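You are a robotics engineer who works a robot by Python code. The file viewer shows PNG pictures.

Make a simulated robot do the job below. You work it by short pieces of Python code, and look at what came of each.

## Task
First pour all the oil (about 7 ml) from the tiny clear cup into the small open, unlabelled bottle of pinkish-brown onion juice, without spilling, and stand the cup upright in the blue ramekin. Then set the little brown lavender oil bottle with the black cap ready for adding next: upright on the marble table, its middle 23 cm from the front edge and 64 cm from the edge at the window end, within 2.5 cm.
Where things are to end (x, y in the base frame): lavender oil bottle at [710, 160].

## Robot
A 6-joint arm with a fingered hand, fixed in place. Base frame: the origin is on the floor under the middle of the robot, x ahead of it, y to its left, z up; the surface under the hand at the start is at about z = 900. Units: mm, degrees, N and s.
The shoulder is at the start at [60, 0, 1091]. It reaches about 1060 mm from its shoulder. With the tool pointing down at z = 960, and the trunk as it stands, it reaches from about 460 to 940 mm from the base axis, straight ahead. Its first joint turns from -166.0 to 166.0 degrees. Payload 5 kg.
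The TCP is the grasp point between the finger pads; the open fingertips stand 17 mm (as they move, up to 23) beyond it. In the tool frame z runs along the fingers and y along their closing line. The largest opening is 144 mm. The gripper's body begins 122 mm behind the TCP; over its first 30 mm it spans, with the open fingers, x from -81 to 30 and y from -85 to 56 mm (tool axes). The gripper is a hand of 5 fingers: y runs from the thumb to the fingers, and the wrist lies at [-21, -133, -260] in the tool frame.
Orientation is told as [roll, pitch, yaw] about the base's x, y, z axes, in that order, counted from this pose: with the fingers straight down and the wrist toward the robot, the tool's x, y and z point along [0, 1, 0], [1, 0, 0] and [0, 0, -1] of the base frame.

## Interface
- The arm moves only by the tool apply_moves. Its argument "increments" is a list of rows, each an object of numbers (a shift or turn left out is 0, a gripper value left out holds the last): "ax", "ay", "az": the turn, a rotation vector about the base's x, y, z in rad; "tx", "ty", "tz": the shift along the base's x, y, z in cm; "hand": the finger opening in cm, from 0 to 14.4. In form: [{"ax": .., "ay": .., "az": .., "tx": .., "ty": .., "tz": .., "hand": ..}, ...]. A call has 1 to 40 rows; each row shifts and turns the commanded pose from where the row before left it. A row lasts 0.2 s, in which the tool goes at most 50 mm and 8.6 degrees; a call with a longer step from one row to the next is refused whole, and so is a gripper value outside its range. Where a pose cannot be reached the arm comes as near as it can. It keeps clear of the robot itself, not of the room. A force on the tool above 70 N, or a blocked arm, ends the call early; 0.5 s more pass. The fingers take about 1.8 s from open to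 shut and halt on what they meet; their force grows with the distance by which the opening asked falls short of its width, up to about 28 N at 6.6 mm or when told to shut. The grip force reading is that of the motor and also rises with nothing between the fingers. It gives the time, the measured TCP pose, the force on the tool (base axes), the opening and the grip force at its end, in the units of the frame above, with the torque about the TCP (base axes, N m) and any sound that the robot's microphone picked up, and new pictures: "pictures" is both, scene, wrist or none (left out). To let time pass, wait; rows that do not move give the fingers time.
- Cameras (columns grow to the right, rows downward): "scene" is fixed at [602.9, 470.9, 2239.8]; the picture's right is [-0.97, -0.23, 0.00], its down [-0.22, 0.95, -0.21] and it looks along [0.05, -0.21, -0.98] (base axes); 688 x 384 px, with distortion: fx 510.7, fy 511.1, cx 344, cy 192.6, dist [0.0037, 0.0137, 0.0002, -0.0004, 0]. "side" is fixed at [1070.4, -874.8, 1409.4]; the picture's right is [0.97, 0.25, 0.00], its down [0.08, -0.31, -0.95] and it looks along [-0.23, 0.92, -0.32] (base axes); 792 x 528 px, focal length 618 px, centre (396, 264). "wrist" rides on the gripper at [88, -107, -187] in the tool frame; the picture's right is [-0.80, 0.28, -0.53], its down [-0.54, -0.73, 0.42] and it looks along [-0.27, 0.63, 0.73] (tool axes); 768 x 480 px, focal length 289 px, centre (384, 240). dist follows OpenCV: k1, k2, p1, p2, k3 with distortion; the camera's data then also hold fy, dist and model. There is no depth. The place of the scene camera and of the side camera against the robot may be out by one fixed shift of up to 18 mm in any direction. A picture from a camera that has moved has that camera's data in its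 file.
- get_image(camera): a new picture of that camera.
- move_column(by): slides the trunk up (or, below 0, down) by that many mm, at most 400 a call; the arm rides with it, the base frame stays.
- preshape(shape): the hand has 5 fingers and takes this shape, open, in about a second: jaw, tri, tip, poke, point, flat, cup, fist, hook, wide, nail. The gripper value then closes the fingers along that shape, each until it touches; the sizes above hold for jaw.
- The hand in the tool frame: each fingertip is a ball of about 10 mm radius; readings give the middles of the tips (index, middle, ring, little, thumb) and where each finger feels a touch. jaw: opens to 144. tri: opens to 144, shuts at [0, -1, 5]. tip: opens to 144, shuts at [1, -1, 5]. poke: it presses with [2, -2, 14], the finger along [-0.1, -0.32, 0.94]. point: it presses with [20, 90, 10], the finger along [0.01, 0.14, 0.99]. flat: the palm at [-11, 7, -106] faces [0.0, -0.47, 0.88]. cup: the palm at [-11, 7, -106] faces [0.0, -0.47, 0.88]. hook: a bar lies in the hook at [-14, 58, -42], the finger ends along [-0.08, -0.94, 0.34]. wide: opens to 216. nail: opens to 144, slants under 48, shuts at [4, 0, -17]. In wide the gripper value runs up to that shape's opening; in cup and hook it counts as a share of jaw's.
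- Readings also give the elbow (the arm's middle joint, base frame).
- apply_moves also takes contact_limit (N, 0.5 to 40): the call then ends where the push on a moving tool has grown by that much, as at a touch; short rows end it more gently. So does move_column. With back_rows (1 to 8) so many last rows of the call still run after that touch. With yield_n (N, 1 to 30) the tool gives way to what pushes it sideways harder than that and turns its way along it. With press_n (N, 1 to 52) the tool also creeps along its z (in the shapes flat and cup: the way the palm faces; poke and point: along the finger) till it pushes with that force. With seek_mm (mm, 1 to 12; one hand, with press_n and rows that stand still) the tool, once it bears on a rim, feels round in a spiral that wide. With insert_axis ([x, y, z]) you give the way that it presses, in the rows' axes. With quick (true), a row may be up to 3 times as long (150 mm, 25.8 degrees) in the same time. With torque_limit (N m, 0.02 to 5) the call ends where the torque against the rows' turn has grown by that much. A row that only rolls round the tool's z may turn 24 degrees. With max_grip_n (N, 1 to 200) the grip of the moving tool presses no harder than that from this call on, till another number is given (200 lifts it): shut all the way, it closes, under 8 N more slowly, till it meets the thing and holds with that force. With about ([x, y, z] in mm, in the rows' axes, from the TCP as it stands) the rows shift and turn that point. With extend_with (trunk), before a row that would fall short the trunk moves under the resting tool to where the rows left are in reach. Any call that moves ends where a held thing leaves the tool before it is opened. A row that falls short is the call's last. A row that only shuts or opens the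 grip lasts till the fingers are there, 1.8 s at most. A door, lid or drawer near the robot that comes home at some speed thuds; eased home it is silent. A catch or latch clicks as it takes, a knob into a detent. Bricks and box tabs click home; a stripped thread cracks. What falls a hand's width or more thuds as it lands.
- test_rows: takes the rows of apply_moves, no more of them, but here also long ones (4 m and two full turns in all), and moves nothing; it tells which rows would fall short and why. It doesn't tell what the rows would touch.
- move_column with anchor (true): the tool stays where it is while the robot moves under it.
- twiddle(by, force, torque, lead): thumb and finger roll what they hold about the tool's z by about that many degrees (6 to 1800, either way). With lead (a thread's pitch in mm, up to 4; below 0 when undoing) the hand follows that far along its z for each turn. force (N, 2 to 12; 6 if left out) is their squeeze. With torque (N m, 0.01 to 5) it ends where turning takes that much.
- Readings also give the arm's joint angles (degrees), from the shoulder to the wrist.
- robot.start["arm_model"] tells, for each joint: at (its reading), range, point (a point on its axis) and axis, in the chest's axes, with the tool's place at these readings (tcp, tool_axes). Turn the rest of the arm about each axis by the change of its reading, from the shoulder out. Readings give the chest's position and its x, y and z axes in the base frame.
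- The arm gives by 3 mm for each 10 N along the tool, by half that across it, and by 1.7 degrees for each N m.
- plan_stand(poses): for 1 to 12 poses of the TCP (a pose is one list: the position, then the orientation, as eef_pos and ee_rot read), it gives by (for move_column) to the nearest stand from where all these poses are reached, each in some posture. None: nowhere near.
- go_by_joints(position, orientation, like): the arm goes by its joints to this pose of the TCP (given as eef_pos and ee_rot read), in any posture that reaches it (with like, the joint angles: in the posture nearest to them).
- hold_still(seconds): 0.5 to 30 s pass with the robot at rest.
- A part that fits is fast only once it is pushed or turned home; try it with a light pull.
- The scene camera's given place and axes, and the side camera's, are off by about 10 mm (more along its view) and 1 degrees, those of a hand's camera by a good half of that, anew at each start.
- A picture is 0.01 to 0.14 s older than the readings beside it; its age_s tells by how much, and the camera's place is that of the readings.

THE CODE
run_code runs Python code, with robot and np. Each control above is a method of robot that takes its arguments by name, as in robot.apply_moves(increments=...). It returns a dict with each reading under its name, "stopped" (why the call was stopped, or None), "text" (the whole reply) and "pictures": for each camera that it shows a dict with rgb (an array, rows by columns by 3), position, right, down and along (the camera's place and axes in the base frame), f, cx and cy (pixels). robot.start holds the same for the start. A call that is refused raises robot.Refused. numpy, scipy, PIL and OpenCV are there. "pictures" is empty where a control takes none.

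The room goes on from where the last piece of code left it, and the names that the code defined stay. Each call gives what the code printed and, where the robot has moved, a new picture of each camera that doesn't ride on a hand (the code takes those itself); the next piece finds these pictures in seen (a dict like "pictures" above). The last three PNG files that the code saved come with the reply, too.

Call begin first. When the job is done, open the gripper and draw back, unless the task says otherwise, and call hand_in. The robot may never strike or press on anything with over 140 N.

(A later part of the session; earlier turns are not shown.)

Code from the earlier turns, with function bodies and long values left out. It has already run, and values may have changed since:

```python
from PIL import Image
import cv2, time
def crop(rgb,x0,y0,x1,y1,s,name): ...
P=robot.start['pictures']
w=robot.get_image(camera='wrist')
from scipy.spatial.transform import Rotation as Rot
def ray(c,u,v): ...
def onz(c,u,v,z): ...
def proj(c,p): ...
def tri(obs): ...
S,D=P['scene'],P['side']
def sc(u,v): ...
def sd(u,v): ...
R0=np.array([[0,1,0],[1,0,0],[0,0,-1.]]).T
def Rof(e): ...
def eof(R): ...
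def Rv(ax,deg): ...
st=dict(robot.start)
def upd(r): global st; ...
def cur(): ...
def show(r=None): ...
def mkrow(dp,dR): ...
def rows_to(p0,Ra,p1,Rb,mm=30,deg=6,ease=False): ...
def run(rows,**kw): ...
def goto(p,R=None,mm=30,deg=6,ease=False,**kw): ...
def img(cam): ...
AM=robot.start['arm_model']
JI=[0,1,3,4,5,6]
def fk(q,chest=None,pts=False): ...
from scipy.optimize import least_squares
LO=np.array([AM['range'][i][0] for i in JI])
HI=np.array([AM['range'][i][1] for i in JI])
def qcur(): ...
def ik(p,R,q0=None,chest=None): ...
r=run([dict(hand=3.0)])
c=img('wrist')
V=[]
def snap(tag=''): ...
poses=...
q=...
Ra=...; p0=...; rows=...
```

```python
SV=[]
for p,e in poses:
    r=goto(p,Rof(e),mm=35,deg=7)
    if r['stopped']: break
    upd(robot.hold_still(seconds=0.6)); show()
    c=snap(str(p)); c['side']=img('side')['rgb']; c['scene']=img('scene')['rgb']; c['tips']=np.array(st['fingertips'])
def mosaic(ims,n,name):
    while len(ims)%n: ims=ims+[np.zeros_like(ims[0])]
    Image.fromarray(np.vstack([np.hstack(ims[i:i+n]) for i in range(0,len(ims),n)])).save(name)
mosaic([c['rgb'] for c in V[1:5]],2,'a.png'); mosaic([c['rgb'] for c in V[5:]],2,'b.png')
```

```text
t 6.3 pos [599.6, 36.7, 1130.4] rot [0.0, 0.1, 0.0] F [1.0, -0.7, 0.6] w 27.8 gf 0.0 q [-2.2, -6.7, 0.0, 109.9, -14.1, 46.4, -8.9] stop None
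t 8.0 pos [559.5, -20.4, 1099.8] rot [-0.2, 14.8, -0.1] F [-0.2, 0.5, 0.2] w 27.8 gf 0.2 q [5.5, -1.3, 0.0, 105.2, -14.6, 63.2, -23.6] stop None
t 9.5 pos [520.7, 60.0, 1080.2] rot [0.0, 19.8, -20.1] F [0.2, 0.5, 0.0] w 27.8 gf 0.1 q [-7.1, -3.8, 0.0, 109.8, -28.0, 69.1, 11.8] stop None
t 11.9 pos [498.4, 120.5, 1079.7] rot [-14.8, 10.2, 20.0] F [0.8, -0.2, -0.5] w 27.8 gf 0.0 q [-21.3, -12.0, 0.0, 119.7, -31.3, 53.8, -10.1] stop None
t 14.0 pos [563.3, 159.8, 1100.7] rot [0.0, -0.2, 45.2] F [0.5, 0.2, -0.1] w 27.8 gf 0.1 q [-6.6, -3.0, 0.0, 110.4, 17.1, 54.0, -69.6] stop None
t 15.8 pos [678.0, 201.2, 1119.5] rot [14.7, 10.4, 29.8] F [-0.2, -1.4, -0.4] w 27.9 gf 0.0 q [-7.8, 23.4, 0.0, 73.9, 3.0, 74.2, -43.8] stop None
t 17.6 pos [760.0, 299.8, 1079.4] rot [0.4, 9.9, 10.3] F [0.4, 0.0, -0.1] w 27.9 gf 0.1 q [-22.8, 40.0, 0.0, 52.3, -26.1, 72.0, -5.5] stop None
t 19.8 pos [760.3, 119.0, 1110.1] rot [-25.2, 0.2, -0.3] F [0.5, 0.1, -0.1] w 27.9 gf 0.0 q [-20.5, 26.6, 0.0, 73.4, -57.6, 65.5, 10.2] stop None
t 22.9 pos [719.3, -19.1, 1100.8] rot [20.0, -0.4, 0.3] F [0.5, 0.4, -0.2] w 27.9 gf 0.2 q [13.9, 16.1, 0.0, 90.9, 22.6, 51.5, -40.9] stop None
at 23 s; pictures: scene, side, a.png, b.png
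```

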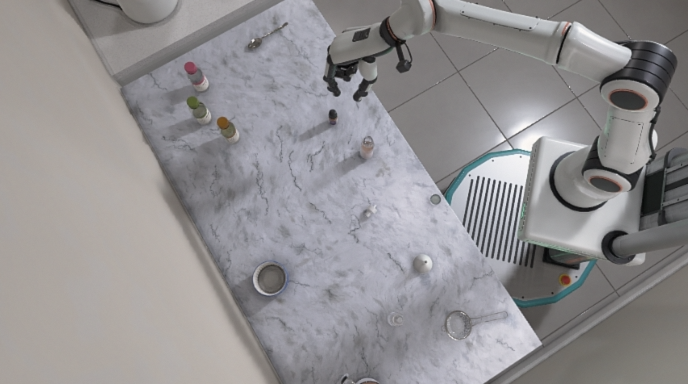

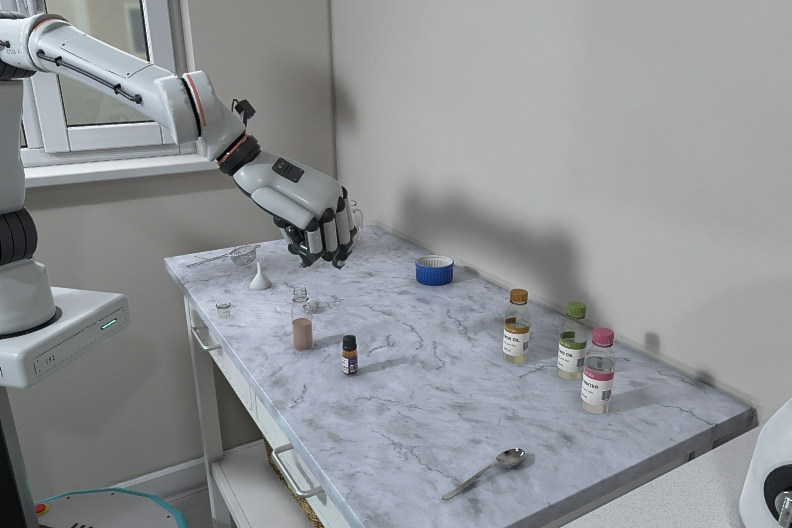

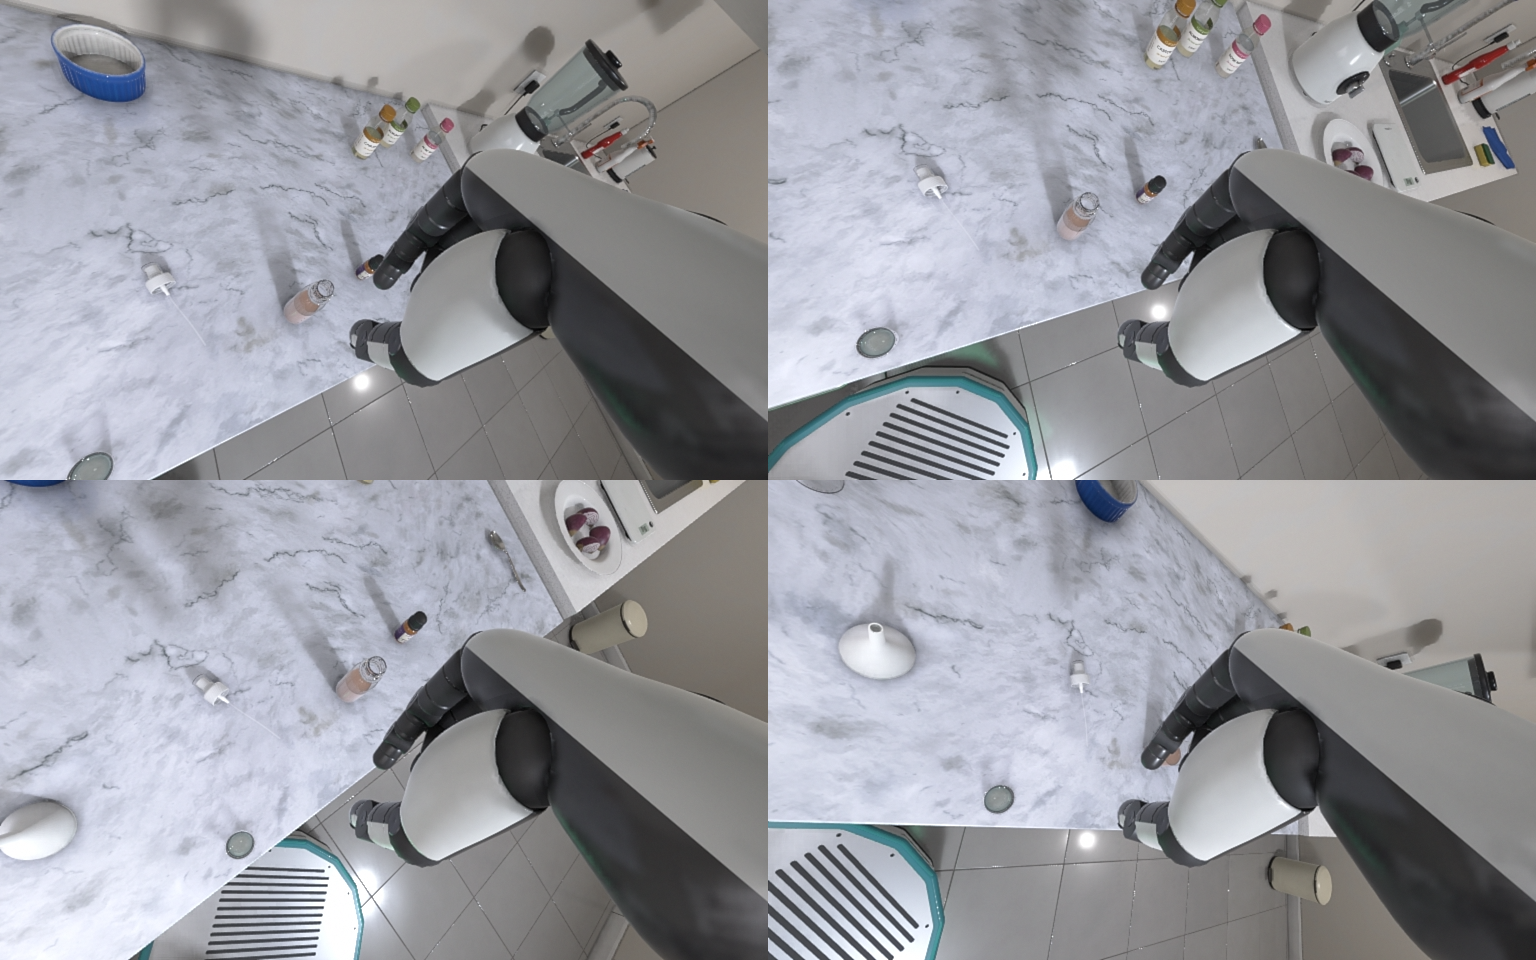

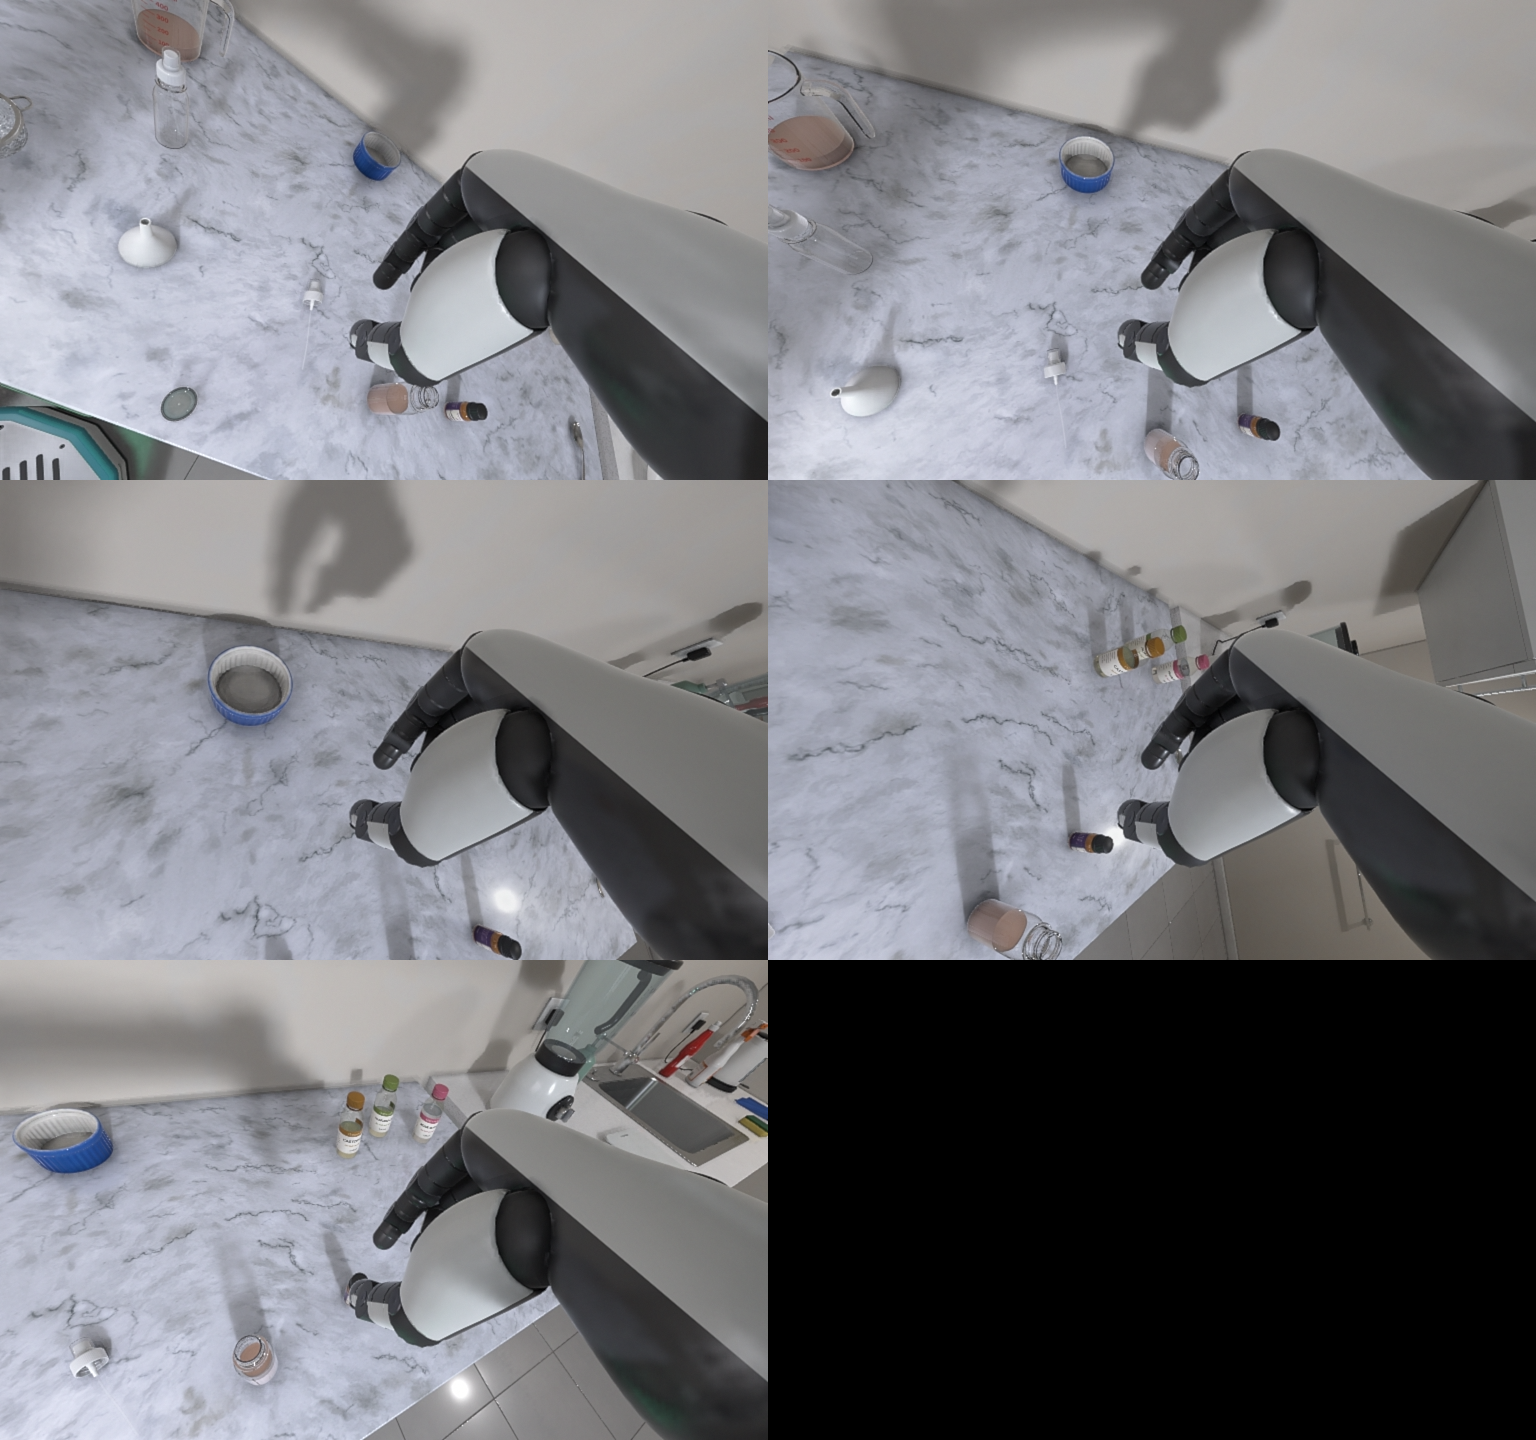

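```python
X0,Y0,NX,NY=50,-400,1350,1200
def rect(c,z=900,mask=None):
    gx,gy=np.meshgrid(np.arange(NX)+X0,np.arange(NY)+Y0)
    Pp=np.stack([gx,gy,np.full_like(gx,z,dtype=float)],-1).astype(float)
    uv=projd(c,Pp); dep=(Pp-c['position'])@c['along']
    g=cv2.cvtColor(c['rgb'],cv2.COLOR_RGB2GRAY).astype(np.float32)
    mx=(uv[...,0]-.5).astype(np.float32);my=(uv[...,1]-.5).astype(np.float32)
    o=cv2.remap(g,mx,my,cv2.INTER_CUBIC)
    m=np.ones(g.shape,np.uint8) if mask is None else mask
    m=cv2.remap(m,mx,my,cv2.INTER_NEAREST)*(dep>0)
    return o,m.astype(np.uint8)
def projd(c,p):
    q=np.array(p,float)-c['position']; z=q@c['along']; x=(q@c['right'])/z;y=(q@c['down'])/z
    if 'dist' in c:
        k1,k2,p1,p2,k3=c['dist'];r2=x*x+y*y;k=1+k1*r2+k2*r2*r2
        x,y=x*k+2*p1*x*y+p2*(r2+2*x*x),y*k+p1*(r2+2*y*y)+2*p2*x*y
    return np.stack([c['cx']+c['f']*x,c['cy']+c.get('fy',c['f'])*y],-1)
hm=np.ones((480,768),np.uint8)
cv2.fillPoly(hm,[np.array([[365,275],[405,205],[470,142],[520,146],[768,220],[768,480],[640,480],[545,345],[425,395],[340,355],[340,315],[380,305]])],0)
# table polygon
tm=np.zeros((NY,NX),np.uint8)
cv2.fillPoly(tm,[np.array([[110,462],[905,-350],[1335,60],[550,850]])-[X0,Y0]],1)
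objs=[(436,160,30),(648,70,50),(760,0,40),(812,462,80),(434,331,50),(479,481,50),(600,230,25)]
for x,y,rr in objs: cv2.circle(tm,(x-X0,y-Y0),rr,0,-1)
def camof(c): return {k:c[k] for k in c if k not in('side','scene')}
def matches(cams,masks,z=900,search=18,half=22,thr=0.75,step=24):
    Rr=[rect(c,z,m) for c,m in zip(cams,masks)]
    G=[cv2.GaussianBlur(o,(0,0),1.3)-cv2.GaussianBlur(o,(0,0),7) for o,m in Rr]
    M=[cv2.erode(m*tm,np.ones((2*half+9,2*half+9),np.uint8)) for o,m in Rr]
    tracks=[]
    for y in range(60,NY-60,step):
        for x in range(60,NX-60,step):
            vs=[i for i in range(len(cams)) if M[i][y,x]]
            if len(vs)<2: continue
            Pw=np.array([x+X0,y+Y0,z],float)
            def res(i):
                J=np.stack([projd(cams[i],Pw+d)-projd(cams[i],Pw) for d in ([1,0,0],[0,1,0])]); return np.linalg.svd(J)[1][1]
            rs={i:res(i) for i in vs}; vs=[i for i in vs if rs[i]>0.2]
            if len(vs)<2: continue
            a=sorted(vs,key=lambda i:-rs[i])[0]
            T=G[a][y-half:y+half+1,x-half:x+half+1]
            if T.std()<2.5: continue
            tr=[(a,projd(cams[a],Pw))]
            for b in vs:
                if b==a: continue
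                W=G[b][y-half-search:y+half+search+1,x-half-search:x+half+search+1]
                cc=cv2.matchTemplate(W,T,cv2.TM_CCOEFF_NORMED); _,mv,_,(i,j)=cv2.minMaxLoc(cc)
                if mv<thr or i in(0,2*search) or j in(0,2*search): continue
                gx=(cc[j,i+1]-cc[j,i-1])/2;gy=(cc[j+1,i]-cc[j-1,i])/2
                H=np.array([[cc[j,i+1]-2*mv+cc[j,i-1],(cc[j+1,i+1]+cc[j-1,i-1]-cc[j+1,i-1]-cc[j-1,i+1])/4],[0,cc[j+1,i]-2*mv+cc[j-1,i]]]);H[1,0]=H[0,1]
                if np.linalg.eigvalsh(H).max()>-0.008: continue
                d=-np.linalg.solve(H,[gx,gy])
                tr.append((b,projd(cams[b],Pw+[i-search+d[0],j-search+d[1],0])))
            if len(tr)>1: tracks.append((Pw,tr))
    return tracks
cams=[camof(c) for c in V]+[dict(S),dict(D)]
masks=[hm]*len(V)+[None,None]
t0=time.time();tracks=matches(cams,masks,search=30);print(len(tracks),time.time()-t0)
print(np.bincount([i for _,t in tracks for i,_ in t]))
for c in V: 
    Rc=np.stack([c['right'],c['down'],c['along']],1)
    print(c['R'].T@(c['position']-c['p']),Rot.from_matrix(c['R'].T@Rc).as_rotvec()*57.296)
```

```text
523 6.406888008117676
[323 282 272 268 220 209 180 129 236 223 463 230]
[  86.3  -107.32 -186.11] [-35.11  45.93 142.16]
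[  87.8  -108.53 -186.71] [-35.28  45.9  142.17]
[  86.55 -108.1  -186.88] [-35.    45.97 142.26]
[  87.83 -109.   -187.46] [-35.01  45.75 142.24]
[  86.3  -106.66 -188.33] [-34.8   45.96 142.1 ]
[  89.05 -109.06 -188.48] [-35.2   46.01 142.24]
[  86.14 -109.31 -187.59] [-34.98  45.96 142.29]
[  86.89 -108.72 -186.09] [-34.97  45.86 142.36]
[  88.1  -106.7  -187.48] [-35.03  46.06 142.13]
[  87.91 -107.77 -187.82] [-35.18  45.75 142.4 ]
at 23 s; pictures: none, as the robot has not moved
```

```python
from scipy.sparse import lil_matrix
def Rcam(c): 
    M=np.stack([c['right'],c['down'],c['along']],1);u,s,vt=np.linalg.svd(M);return u@vt
def adj(c,d,local=True):
    c=dict(c);Rc=Rcam(c)
    c['position']=np.array(c['position'])+(Rc@d[:3] if local else d[:3])
    Rn=Rc@Rot.from_rotvec(np.radians(d[3:6])).as_matrix()
    c['right'],c['down'],c['along']=Rn.T; return c
def ba(raw,nw,tracks,sp=0.5,sr=0.1,x0=None):
    nc=len(raw);nt=len(tracks)
    ob=[[] for _ in raw]
    for k,(Pw,tr) in enumerate(tracks):
        for i,uv in tr: ob[i].append((k,*uv))
    ob=[np.array(o).reshape(-1,3) for o in ob]
    ti=np.concatenate([o[:,0] for o in ob]).astype(int)
    def mk(x):
        he=x[:6];out=[]
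        for i,c in enumerate(raw):
            d=x[8+6*i:14+6*i]; cc=adj(adj(c,he),d) if i<nw else adj(c,d)
            out.append(cc)
        return out
    def f(x,ret=False):
        cs=mk(x);z=900+x[6];pts=[];ws=[]
        for c,o in zip(cs,ob):
            if len(o)==0: continue
            uv=o[:,1:]
            if 'dist' in c: xy=cv2.undistortPoints(uv[None].copy(),np.array([[c['f'],0,c['cx']],[0,c['fy'],c['cy']],[0,0,1]]),np.array(c['dist'])).reshape(-1,2)
            else: xy=(uv-[c['cx'],c['cy']])/c['f']
            d=c['along']+xy[:,:1]*c['right']+xy[:,1:]*c['down']
            t=(z-c['position'][2])/d[:,2]; pts.append((c['position']+d*t[:,None])[:,:2]); ws.append(1/(0.2+0.25*t/c['f']))
        pts=np.vstack(pts);ws=np.concatenate(ws)
        m=np.stack([np.bincount(ti,pts[:,k]*ws**2,nt)/np.bincount(ti,ws**2,nt) for k in(0,1)],1)
        e=(pts-m[ti])
        if ret: return e
        e=e*ws[:,None]; n=np.linalg.norm(e,axis=1,keepdims=True); e=e/np.sqrt(1+(n/1.5)**2)**.9
        pr=[x[:3]/6,x[3:6]/.6,[x[6]/10,x[7]]]
        for i in range(nc):
            d=x[8+6*i:14+6*i]; pr.append(np.r_[d[:3]/sp,d[3:]/sr] if i<nw else np.r_[d[:3]/25,d[3:]/2])
        return np.concatenate([e.ravel()*0.6]+pr)
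    x=np.zeros(8+6*nc) if x0 is None else x0
    s=least_squares(f,x,max_nfev=40); x=s.x
    print('he',x[:6],'z',900+x[6],'median err',np.median(np.linalg.norm(f(x,True),axis=1)))
    cov=np.linalg.inv(s.jac.T@s.jac);print('sd',np.sqrt(np.diag(cov))[:7])
    return x,mk(x)
raw=cams
x,cs=ba(raw,len(V),tracks)
tracks=matches(cs,masks,z=900+x[6],search=6,step=20);print(len(tracks))
x,cs=ba(raw,len(V),tracks,x0=x)
print(x[8:].reshape(-1,6))
```

```text
he [ 6.11  0.5   3.42  0.05 -0.25  0.11] z 902.3529989147287 median err 0.08912950177861557
sd [0.67 0.62 0.75 0.06 0.05 0.07 0.87]
755
he [ 6.07  0.52  3.5   0.06 -0.24  0.1 ] z 902.2339653140757 median err 0.07108209221344294
sd [0.65 0.61 0.71 0.05 0.04 0.06 0.84]
[[ -0.21  -0.26  -0.55   0.03  -0.02   0.03]
 [  0.21  -0.56  -0.41   0.08  -0.08   0.03]
 [  0.11  -0.33   0.27   0.06  -0.     0.02]
 [  0.2   -0.51   0.46   0.1    0.03   0.03]
 [ -0.5    0.66  -0.54  -0.13   0.01   0.04]
 [ -0.29   0.46   1.09  -0.07  -0.07  -0.08]
 [ -0.35   0.02   0.06   0.02  -0.01   0.01]
 [  0.53  -0.38  -0.16   0.05   0.1    0.02]
 [  0.38   0.79  -0.64  -0.14  -0.02  -0.  ]
 [ -0.04   0.12   0.45   0.01   0.06  -0.09]
 [ -1.21   2.23 -23.98   0.65  -0.24  -0.23]
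 [-10.88  -0.51  -1.81  -0.19  -0.17   0.36]]
at 23 s; pictures: none, as the robot has not moved
```

```python
from PIL import ImageDraw
HE=x[:6].copy(); CS=cs; Sc,Dc=cs[-2],cs[-1]; ZT=900+x[6]
def circ(c,r,n=(0,0,1),N=60):
    n=np.array(n,float);n/=np.linalg.norm(n);a=np.cross(n,[0.3,0.9,0.1]);a/=np.linalg.norm(a);b=np.cross(n,a)
    t=np.linspace(0,2*np.pi,N+1)[:,None];return np.array(c)+r*(np.cos(t)*a+np.sin(t)*b)
def zoom(c,p,half=32,s=8,curves=(),dots=(),label='',uv=None):
    u,v=projd(c,p) if uv is None else uv;x0,y0=int(round(u))-half,int(round(v))-half
    im=Image.fromarray(c['rgb']).crop((x0,y0,x0+2*half,y0+2*half)).resize((2*half*s,2*half*s),Image.BICUBIC)
    d=ImageDraw.Draw(im)
    for k,cv in enumerate(curves):
        q=(projd(c,cv)-[x0,y0])*s
        for a in q: d.ellipse([a[0]-1,a[1]-1,a[0]+1,a[1]+1],fill=['red','lime','cyan','yellow','magenta','orange'][k%6])
    for p in dots:
        a=(projd(c,p)-[x0,y0])*s; d.line([a[0]-6,a[1],a[0]+6,a[1]],fill='red');d.line([a[0],a[1]-6,a[0],a[1]+6],fill='red')
    d.text((3,3),f'{label} x0={x0} y0={y0} s={s}',fill='yellow')
    return np.array(im)
for n,a,b in [('cuptop',(822,477),(253,499)),('bottletop',(552,240),(559,438)),('lavtop',(412,130),(757,628)),('ramtop',(161,794),(1098,326))]:
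    print(n,tri([(Sc,)+sc(*a)[1:],(Dc,)+sd(*b)[1:]]))
cup=tri([(Sc,)+sc(822,477)[1:],(Dc,)+sd(253,499)[1:]])[0]
bot=tri([(Sc,)+sc(552,240)[1:],(Dc,)+sd(559,438)[1:]])[0]
mosaic([zoom(CS[i],cup,25,10,[circ(cup,14,N=24)],label=str(i)) for i in (0,2,3,4,5,11)],3,'a.png')
mosaic([zoom(CS[i],bot,25,10,[circ(bot,11,N=24)],label=str(i)) for i in (0,1,2,3,5,6,8,9,11)],3,'b.png')
c=V[3]
mosaic([zoom(CS[i],V[i]['p'],70,5,dots=[V[i]['p']+V[i]['R']@V[i]['tips'][k] for k in(0,4)],label=str(i)) for i in (2,3)],2,'c.png')
```

```text
cuptop (array([435.38, 144.87, 928.17]), [0.1, 0.1])
bottletop (array([ 644.38,   54.17, 1014.93]), [0.6, 0.6])
lavtop (array([756.01, -15.09, 968.59]), [0.5, 0.5])
ramtop (array([806.9 , 449.79, 947.57]), [0.3, 0.3])
at 23 s; pictures: a.png, b.png, c.png
```

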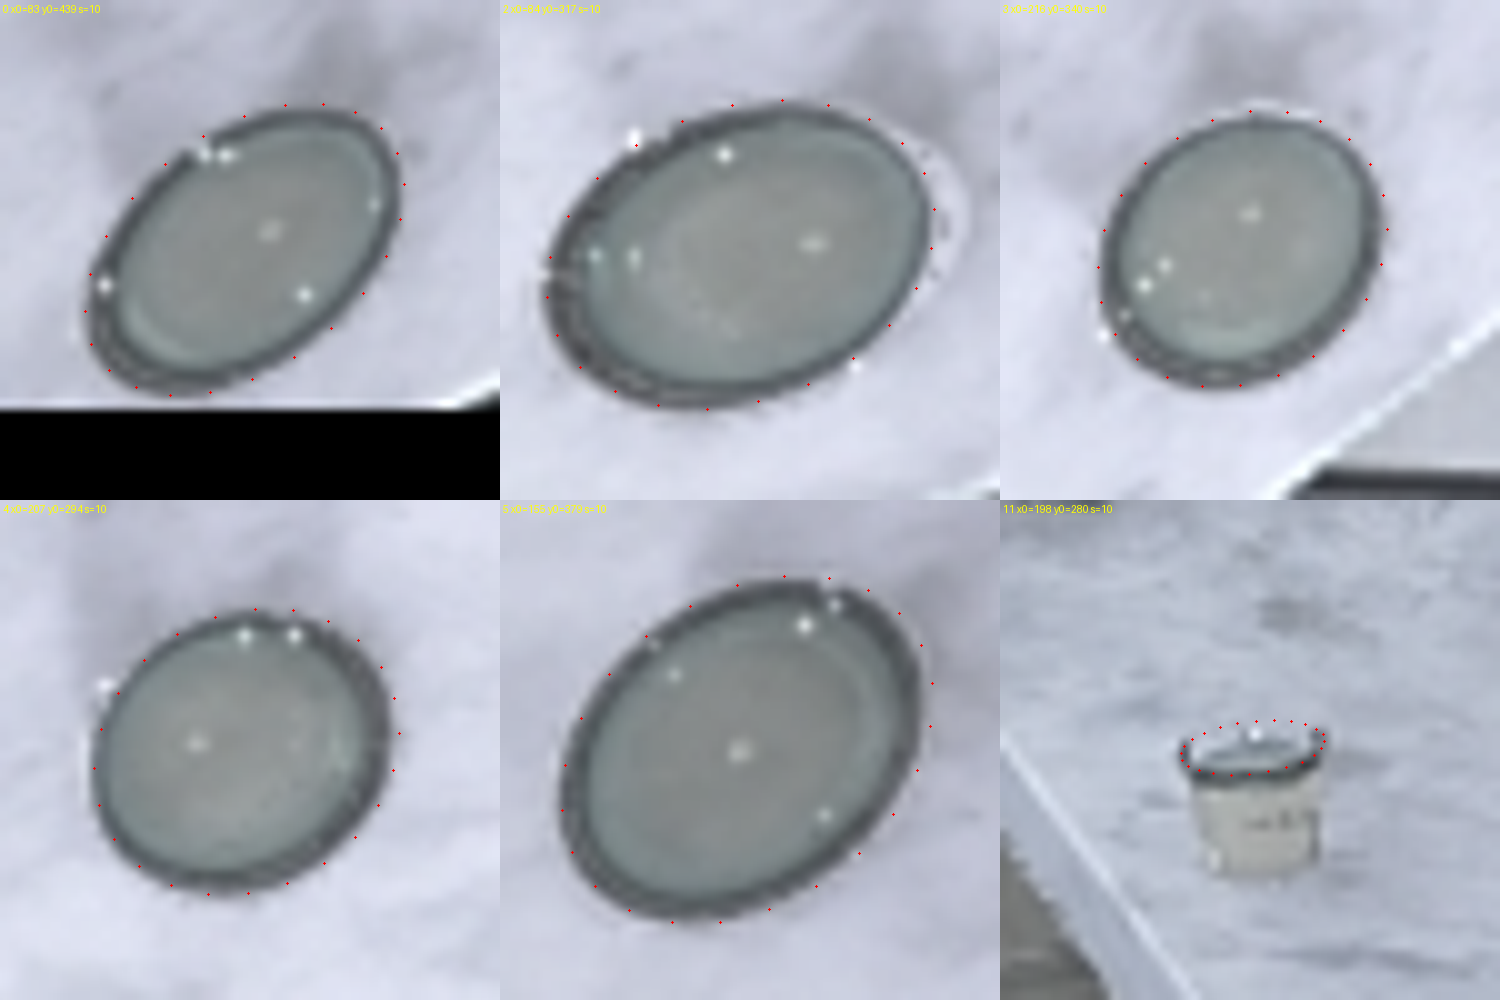

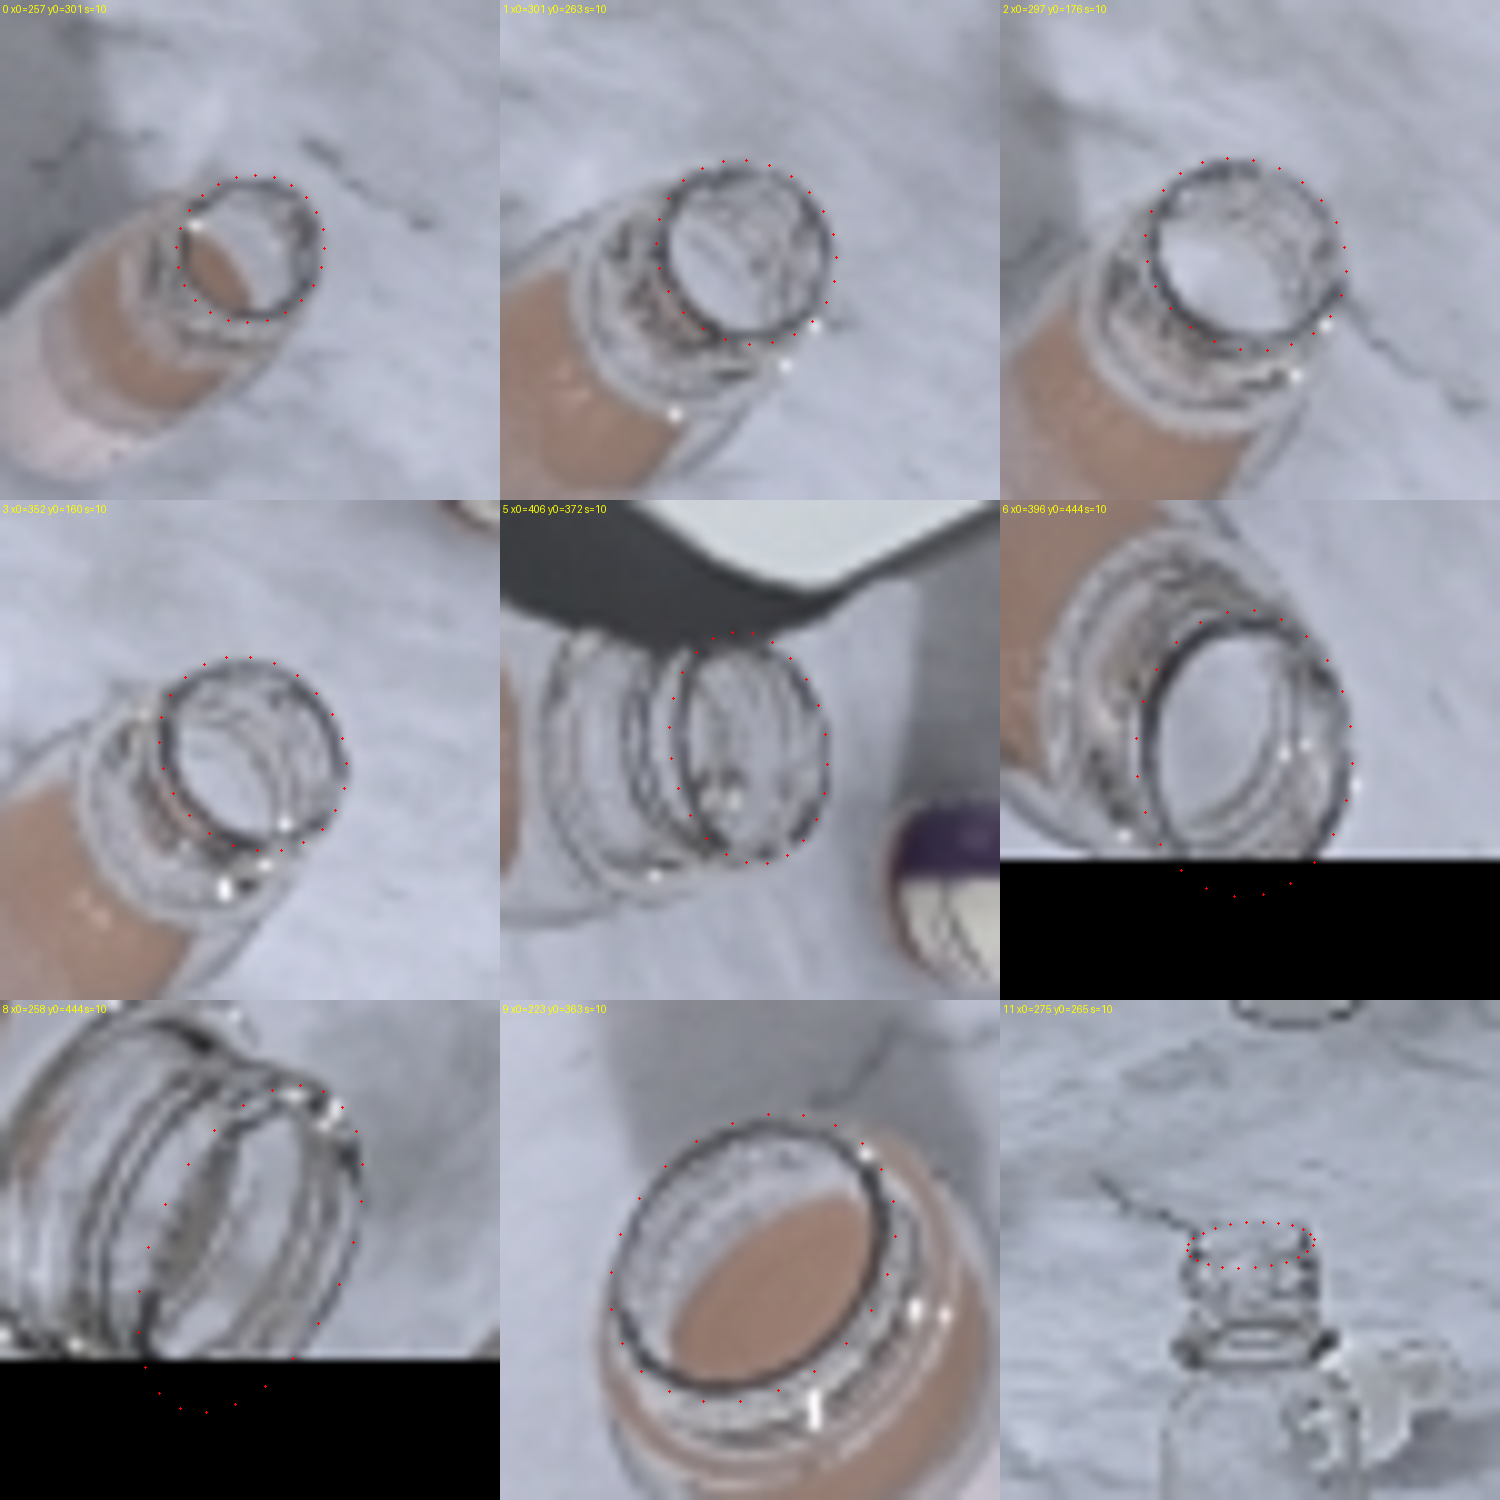

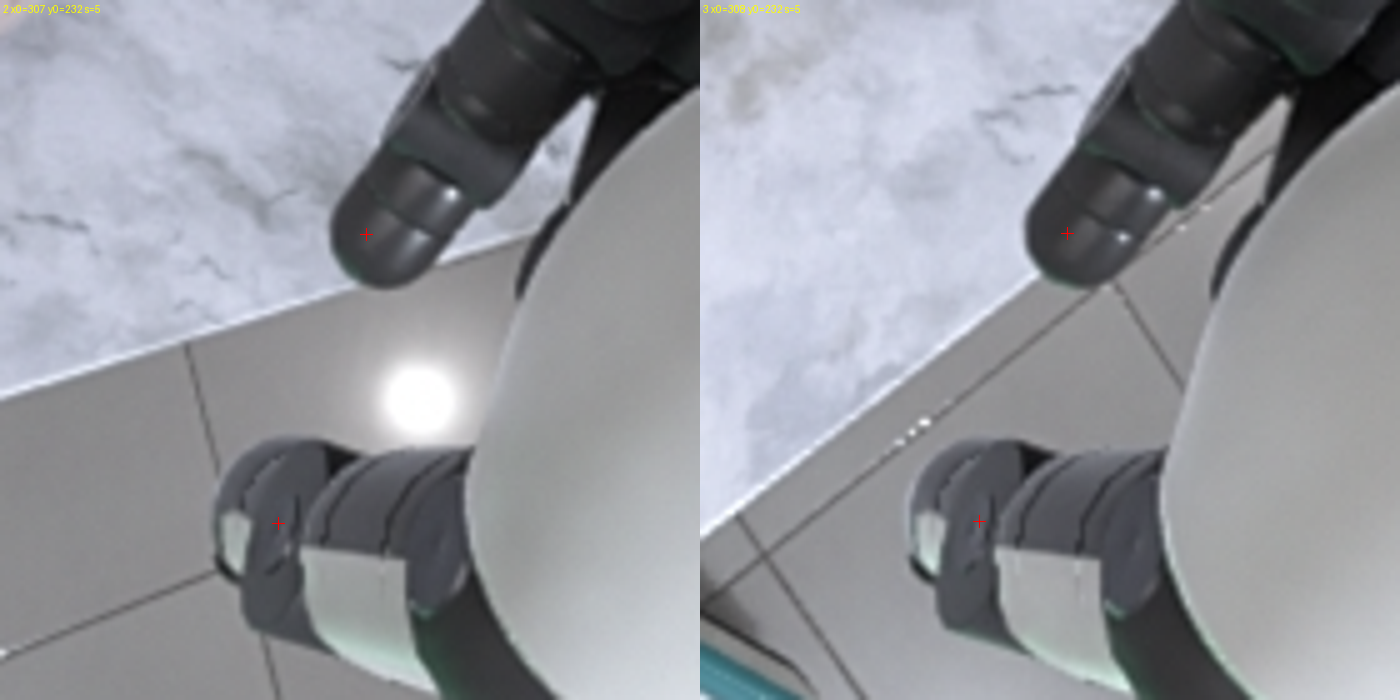

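```python
def RL(yaw,lean): return Rof([-lean,0,yaw])   # lean>0: hand leans to its +x (camera) side
def cond(q,chest=None):
    p,R=fk(q,chest);J=[]
    for k in range(6):
        d=q.copy();d[k]+=.01;a,b=fk(d,chest);J.append(np.r_[(a-p)/300,Rot.from_matrix(b@R.T).as_rotvec()]/np.radians(.01))
    return np.linalg.svd(np.array(J))[1][-1]
for cz in (1091,1170,950):
  ch=[0.8,-0.4,cz];print('chest',cz)
  for yaw in (-60,-40,-20,0,20,40,60,80):
    q=np.array([-2,-6,110,-14,46,-8.-yaw]);q,_=ik(np.array([644,54,1035.]),RL(yaw,0),q,ch);q00=q.copy();out=[]
    for seq in ([-10,-20,-30,-40],[10,20,30,40,50,60,70,80,90]):
        q=q00.copy()
        for l in seq:
            q,e=ik(np.array([644,54,1035.]),RL(yaw,l),q,ch);out.append((l,e,cond(q,ch),q.copy()))
    out.sort(key=lambda a:a[0])
    print(yaw,' '.join(f'{l}:{"X" if e>1 else round(c,2)}' for l,e,c,q in out),out[-2][3].round())
```

```text
chest 1091
-60 -40:0.17 -30:0.23 -20:0.31 -10:0.36 10:0.34 20:0.31 30:0.26 40:0.2 50:0.12 60:X 70:X 80:X 90:X [ -23.   63.   46. -137.  164.  -36.]
-40 -40:0.01 -30:0.09 -20:0.19 -10:0.28 10:0.37 20:0.35 30:0.33 40:0.3 50:0.27 60:0.23 70:0.2 80:0.16 90:0.12 [ -27.   62.   50. -132.  151.  -28.]
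-20 -40:0.17 -30:0.13 -20:0.14 -10:0.2 10:0.32 20:0.36 30:0.37 40:0.37 50:0.36 60:0.35 70:0.34 80:0.33 90:0.32 [ -32.   47.   79. -116.  120.    3.]
0 -40:0.31 -30:0.27 -20:0.23 -10:0.21 10:0.24 20:0.28 30:0.32 40:0.36 50:0.39 60:0.41 70:0.42 80:0.42 90:0.42 [ -34.   34.  102. -117.   99.   20.]
20 -40:0.39 -30:0.37 -20:0.34 -10:0.29 10:0.2 20:0.18 30:0.19 40:0.23 50:0.29 60:0.34 70:0.39 80:0.44 90:0.47 [ -34.   22.  121. -128.   82.   36.]
40 -40:0.35 -30:0.36 -20:0.37 -10:0.37 10:0.26 20:0.18 30:0.1 40:0.08 50:0.14 60:0.21 70:0.29 80:0.35 90:0.36 [ -27.   12.  137. -151.   69.   54.]
60 -40:0.26 -30:0.3 -20:0.33 -10:0.36 10:0.35 20:0.27 30:0.18 40:0.1 50:X 60:X 70:X 80:0.29 90:0.29 [-12.   5. 146.  23. -62. -70.]
80 -40:0.06 -30:0.19 -20:0.26 -10:0.32 10:0.37 20:0.37 30:0.32 40:0.26 50:X 60:X 70:X 80:X 90:X [  -4.  -10.  130.   74.   18. -172.]
chest 1170
-60 -40:X -30:0.19 -20:0.26 -10:0.33 10:0.36 20:0.33 30:0.28 40:0.23 50:0.16 60:X 70:X 80:X 90:X [ -23.   72.   41. -135.  164.  -32.]
-40 -40:X -30:0.05 -20:0.13 -10:0.22 10:0.36 20:0.36 30:0.35 40:0.32 50:0.29 60:0.25 70:0.21 80:0.16 90:0.12 [ -27.   69.   49. -126.  146.  -18.]
-20 -40:0.17 -30:0.09 -20:0.06 -10:0.12 10:0.28 20:0.33 30:0.36 40:0.37 50:0.37 60:0.36 70:0.34 80:0.32 90:0.31 [ -32.   54.   78. -114.  117.   10.]
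0 -40:0.29 -30:0.23 -20:0.17 -10:0.13 10:0.17 20:0.23 30:0.28 40:0.34 50:0.38 60:0.4 70:0.42 80:0.42 90:0.42 [ -34.   42.  101. -118.   98.   29.]
20 -40:0.38 -30:0.35 -20:0.3 -10:0.24 10:0.12 20:0.11 30:0.15 40:0.21 50:0.28 60:0.34 70:0.4 80:0.45 90:0.48 [ -34.   33.  120. -133.   86.   45.]
40 -40:0.36 -30:0.37 -20:0.37 -10:0.34 10:0.19 20:0.1 30:0.01 40:0.09 50:0.18 60:0.26 70:0.33 80:0.34 90:0.33 [-27.  25. 136.  66. -80. -75.]
60 -40:0.28 -30:0.32 -20:0.35 -10:0.37 10:0.3 20:0.22 30:0.14 40:X 50:X 60:X 70:X 80:0.3 90:0.28 [-12.  21. 144.  28. -79. -63.]
80 -40:0.13 -30:0.23 -20:0.29 -10:0.33 10:0.37 20:0.34 30:0.28 40:X 50:X 60:X 70:X 80:X 90:X [  -5.   -2.  128.   74.   16. -172.]
chest 950
-60 -40:0.23 -30:0.31 -20:0.36 -10:0.35 10:0.28 20:0.23 30:0.15 40:X 50:X 60:X 70:X 80:X 90:X [ -23.   52.   47. -145.  164.  -48.]
-40 -40:0.14 -30:0.21 -20:0.3 -10:0.36 10:0.33 20:0.3 30:0.27 40:0.24 50:0.2 60:0.16 70:0.13 80:0.1 90:X [ -27.   56.   42. -151.  164.  -55.]
-20 -40:0.23 -30:0.24 -20:0.27 -10:0.32 10:0.35 20:0.35 30:0.34 40:0.33 50:0.32 60:0.31 70:0.31 80:0.31 90:0.31 [ -32.   37.   74. -121.  125.  -15.]
0 -40:0.36 -30:0.35 -20:0.33 -10:0.33 10:0.34 20:0.35 30:0.36 40:0.37 50:0.38 60:0.39 70:0.4 80:0.41 90:0.42 [ -34.   22.   97. -115.  100.    3.]
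20 -40:0.37 -30:0.37 -20:0.36 -10:0.36 10:0.32 20:0.3 30:0.29 40:0.3 50:0.33 60:0.36 70:0.39 80:0.42 90:0.46 [ -34.    7.  116. -119.   78.   18.]
40 -40:0.31 -30:0.32 -20:0.33 -10:0.35 10:0.36 20:0.3 30:0.23 40:0.18 50:0.17 60:0.19 70:0.24 80:0.29 90:0.34 [ -27.   -6.  131. -131.   53.   35.]
60 -40:0.16 -30:0.22 -20:0.27 -10:0.31 10:0.36 20:0.36 30:0.28 40:0.2 50:0.11 60:0.02 70:0.07 80:0.16 90:0.24 [-12. -15. 140.  19. -31. -85.]
80 -40:X -30:X -20:0.14 -10:0.23 10:0.33 20:0.36 30:0.37 40:0.32 50:0.27 60:X 70:X 80:X 90:X [  -2.  -19.  128.   72.   23. -172.]
at 23 s; pictures: none, as the robot has not moved
```

```python
for cz in (1091,1170):
  ch=[0.8,-0.4,cz];print('chest',cz)
  for yaw in (-60,-40,-20,0,20,40,60,80):
    q=np.array([-2,-6,110,-14,46,-8.-yaw]);q,_=ik(np.array([644,54,1035.]),RL(yaw,0),q,ch)
    for l in (-40,0):
        qq=q.copy()
        for s in np.linspace(0,1,6):
            qq,e=ik(np.array([644,54,1035.])*(1-s)+s*np.array([435,145,920]),RL(yaw,l*s),qq,ch)
        print(' cup',yaw,l,round(e,1),round(cond(qq,ch),2),qq.round(),end=' | ')
    qq=q.copy()
    for s in np.linspace(0,1,6):
        qq,e=ik(np.array([644,54,1035.])*(1-s)+s*np.array([807,450,925]),RL(yaw,0),qq,ch)
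    print('ram',round(e,1),round(cond(qq,ch),2),qq.round())
```

```text
chest 1091
 cup -60 -40 52.1 0.33 [-51.   0. 147. -91.  61. 170.] |  cup -60 0 0.0 0.43 [-41.   4. 131. -62.  72. 107.] | ram 72.5 0.0 [-40.  77.  12. -70. 105.  66.]
 cup -40 -40 90.7 0.18 [-33.  -7. 147. -88.  32. 149.] |  cup -40 0 0.0 0.37 [-40.  -3. 138. -66.  58. 100.] | ram 39.7 0.0 [-39.  77.  12. -65.  95.  53.]
 cup -20 -40 83.0 0.11 [ -2.  -5. 147.  93.  20. -65.] |  cup -20 0 0.0 0.26 [-35.  -9. 145. -69.  42.  90.] | ram 11.0 0.0 [-38.  77.  12. -57.  84.  38.]
 cup 0 -40 37.8 0.26 [ 10.   2. 147.  81.  46. -92.] |  cup 0 0 7.9 0.14 [-27. -12. 147. -59.  23.  68.] | ram 0.0 0.12 [-35.  65.  33. -42.  62.  28.]
 cup 20 -40 0.0 0.34 [  13.    6.  143.   65.   59. -102.] |  cup 20 0 9.7 0.07 [-17. -12. 147.   7.  11. -15.] | ram 0.0 0.17 [-31.  61.  41. -23.  49.   4.]
 cup 40 -40 0.0 0.45 [  12.   16.  130.   45.   72. -105.] |  cup 40 0 0.0 0.15 [ -9. -10. 146.  52.  25. -89.] | ram 0.0 0.14 [-28.  64.  36.  -3.  52. -31.]
 cup 60 -40 0.0 0.46 [   7.   24.  116.   28.   85. -111.] |  cup 60 0 0.0 0.27 [  -3.   -4.  140.   47.   42. -113.] | ram 6.1 0.0 [-25.  77.  12.   3.  72. -61.]
 cup 80 -40 0.0 0.43 [   2.   32.  104.   12.   98. -119.] |  cup 80 0 0.0 0.38 [  -2.    3.  132.   36.   58. -130.] | ram 33.4 0.0 [-23.  77.  12.  10.  80. -85.]
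chest 1170
 cup -60 -40 70.3 0.29 [-47.   7. 147. -91.  54. 172.] |  cup -60 0 0.0 0.39 [-41.  15. 132. -65.  62. 121.] | ram 69.0 0.0 [-40.  83.  12. -68. 100.  71.]
 cup -40 -40 98.7 0.19 [ -36.    7.  147. -107.   36.  172.] |  cup -40 0 0.0 0.3 [-40.   9. 140. -75.  49. 119.] | ram 36.1 0.0 [-39.  83.  12. -64.  90.  59.]
 cup -20 -40 82.8 0.23 [  1.  18. 147. -32. -40.  84.] |  cup -20 0 0.0 0.2 [-35.   4. 147. -89.  35. 119.] | ram 7.1 0.0 [-38.  83.  12. -56.  79.  44.]
 cup 0 -40 33.2 0.28 [  11.   20.  147.   99.   52. -120.] |  cup 0 0 18.5 0.11 [-27.   3. 147. -99.  19. 113.] | ram 0.0 0.14 [-35.  69.  37. -43.  54.  36.]
 cup 20 -40 0.0 0.33 [  13.   21.  142.   77.   58. -119.] |  cup 20 0 20.4 0.03 [ -17.    3.  147.  155.    5. -160.] | ram 0.0 0.18 [-31.  65.  44. -23.  41.   9.]
 cup 40 -40 0.0 0.41 [  12.   28.  129.   53.   67. -115.] |  cup 40 0 5.1 0.12 [  -9.    4.  147.   93.   21. -131.] | ram 0.0 0.16 [-28.  68.  40.   1.  43. -31.]
 cup 60 -40 0.0 0.44 [   7.   34.  116.   33.   78. -116.] |  cup 60 0 0.0 0.22 [  -3.    8.  142.   68.   36. -135.] | ram 2.1 0.0 [-25.  83.  12.   7.  66. -61.]
 cup 80 -40 0.0 0.42 [   2.   41.  103.   17.   90. -121.] |  cup 80 0 0.0 0.32 [  -2.   13.  134.   48.   49. -142.] | ram 29.8 0.0 [-23.  83.  12.  13.  74. -87.]
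at 23 s; pictures: none, as the robot has not moved
```

```python
print('box corners',tri([(Sc,520,240),(Dc,128,296)]),tri([(Sc,538,138),(Dc,25,355)]))
goto([620,40,1230],RL(10,0),mm=35,deg=7);show()
r=upd(robot.move_column(by=-120));print(r['text'])
q=qcur()
for l in (0,-20,-40,0,20,40,60,80,90):
    q,e=ik(np.array([644,40,1035.]),RL(10,l),q);p,R,L=fk(q,pts=True)
    print(l,round(e,1),round(cond(q),2),q.round(),L[2:].round().tolist(),'cam',(p+R@[88,-107,-187]).round())
for yaw in (30,40,50):
  for l in (-40,):
    q,e=ik(np.array([435,145,920.]),RL(yaw,l),np.array([12,16,130,45,72,-105.]));p,R,L=fk(q,pts=True)
    print(yaw,l,round(e,1),round(cond(q),2),q.round(),L[2:].round().tolist(),'cam',(p+R@[88,-107,-187]).round())
```

```text
box corners (array([184.76, 191.09, 903.52]), [7.7, 7.7]) (array([187.33, -99.36, 907.91]), [2.7, 2.7])
t 24.3 pos [619.3, 38.0, 1230.5] rot [-0.2, -0.3, 9.7] F [0.4, -0.3, 0.0] w 27.9 gf 0.0 q [0.7, -3.2, 0.0, 92.5, -9.4, 63.2, -30.1] stop None
clock: 26.3
eef_pos: [619.4, 37.8, 1110.9]
ee_rot: [0.0, -0.1, 9.8]
contact_force: [-0.3, -0.9, -0.6]
torque: [0.01, -0.01, -0.04]
grip_width: 27.9
grasp_force: 0.1
shape: tip
fingertips: [[0.9, 25.0, 6.2], [-11.5, -4.4, -67.2], [-35.0, -10.3, -79.2], [-50.3, -12.1, -89.3], [-0.3, -27.6, 4.9]]
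joint angles: [0.8, -3.0, 0.0, 92.3, -9.3, 63.6, -30.3]
elbow: [82.5, -1.0, 1327.1]
trunk travel left (down, up): [-380.0, 210.0]
chest position: [0.3, 1.2, 971.0]
chest axes: [[1.0, 0.0, -0.0007], [0.0, 1.0, -0.0004], [0.0007, 0.0004, 1.0]]
0 0.0 0.32 [  1.   1.  98.  -5.  52. -29.] [[105.0, 0.0, 1324.0], [241.0, -1.0, 1341.0], [516.0, -4.0, 1295.0], [558.0, 3.0, 1239.0]] cam [ 523.  108. 1222.]
-20 0.0 0.36 [ 11.   5.  97.  20.  61. -47.] [[130.0, -13.0, 1320.0], [264.0, -39.0, 1331.0], [532.0, -90.0, 1272.0], [570.0, -64.0, 1220.0]] cam [ 535.   40. 1241.]
-40 0.0 0.39 [ 19.  12.  96.  35.  74. -59.] [[164.0, -35.0, 1310.0], [293.0, -79.0, 1307.0], [545.0, -164.0, 1221.0], [580.0, -121.0, 1178.0]] cam [ 548.  -31. 1235.]
0 0.0 0.32 [  1.   1.  98.  -5.  52. -29.] [[105.0, 0.0, 1324.0], [241.0, -1.0, 1341.0], [516.0, -4.0, 1295.0], [558.0, 3.0, 1239.0]] cam [ 523.  108. 1222.]
20 0.0 0.31 [-11.  -0. 101. -38.  50.  -7.] [[98.0, 8.0, 1325.0], [232.0, 33.0, 1339.0], [501.0, 85.0, 1287.0], [546.0, 73.0, 1234.0]] cam [ 513.  166. 1181.]
40 0.0 0.34 [-21.   2. 104. -70.  59.   9.] [[109.0, 20.0, 1323.0], [236.0, 69.0, 1325.0], [487.0, 165.0, 1248.0], [534.0, 137.0, 1205.0]] cam [ 506.  206. 1122.]
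60 0.0 0.39 [-29.   7. 107. -95.  72.  15.] [[133.0, 41.0, 1317.0], [253.0, 106.0, 1299.0], [475.0, 228.0, 1184.0], [525.0, 188.0, 1156.0]] cam [ 503.  224. 1052.]
80 0.0 0.44 [ -33.   15.  110. -117.   87.   14.] [[167.0, 70.0, 1303.0], [277.0, 141.0, 1260.0], [469.0, 266.0, 1101.0], [520.0, 219.0, 1092.0]] cam [504. 218. 981.]
90 0.0 0.45 [ -34.   19.  111. -128.   96.   12.] [[187.0, 86.0, 1293.0], [291.0, 155.0, 1237.0], [468.0, 273.0, 1056.0], [519.0, 225.0, 1056.0]] cam [506. 206. 947.]
30 -40 0.0 0.43 [ 13.  -4. 132.  41.  75. -85.] [[73.0, -3.0, 1327.0], [197.0, -31.0, 1277.0], [411.0, -81.0, 1106.0], [430.0, -29.0, 1063.0]] cam [ 369.   46. 1120.]
40 -40 0.0 0.46 [ 12.   2. 126.  34.  83. -92.] [[109.0, -10.0, 1324.0], [234.0, -36.0, 1275.0], [451.0, -81.0, 1106.0], [460.0, -27.0, 1063.0]] cam [ 387.   36. 1120.]
50 -40 0.0 0.47 [ 10.   7. 119.  27.  90. -97.] [[142.0, -14.0, 1317.0], [269.0, -36.0, 1271.0], [490.0, -75.0, 1106.0], [490.0, -20.0, 1063.0]] cam [ 407.   29. 1120.]
at 26 s; pictures: scene, side
```

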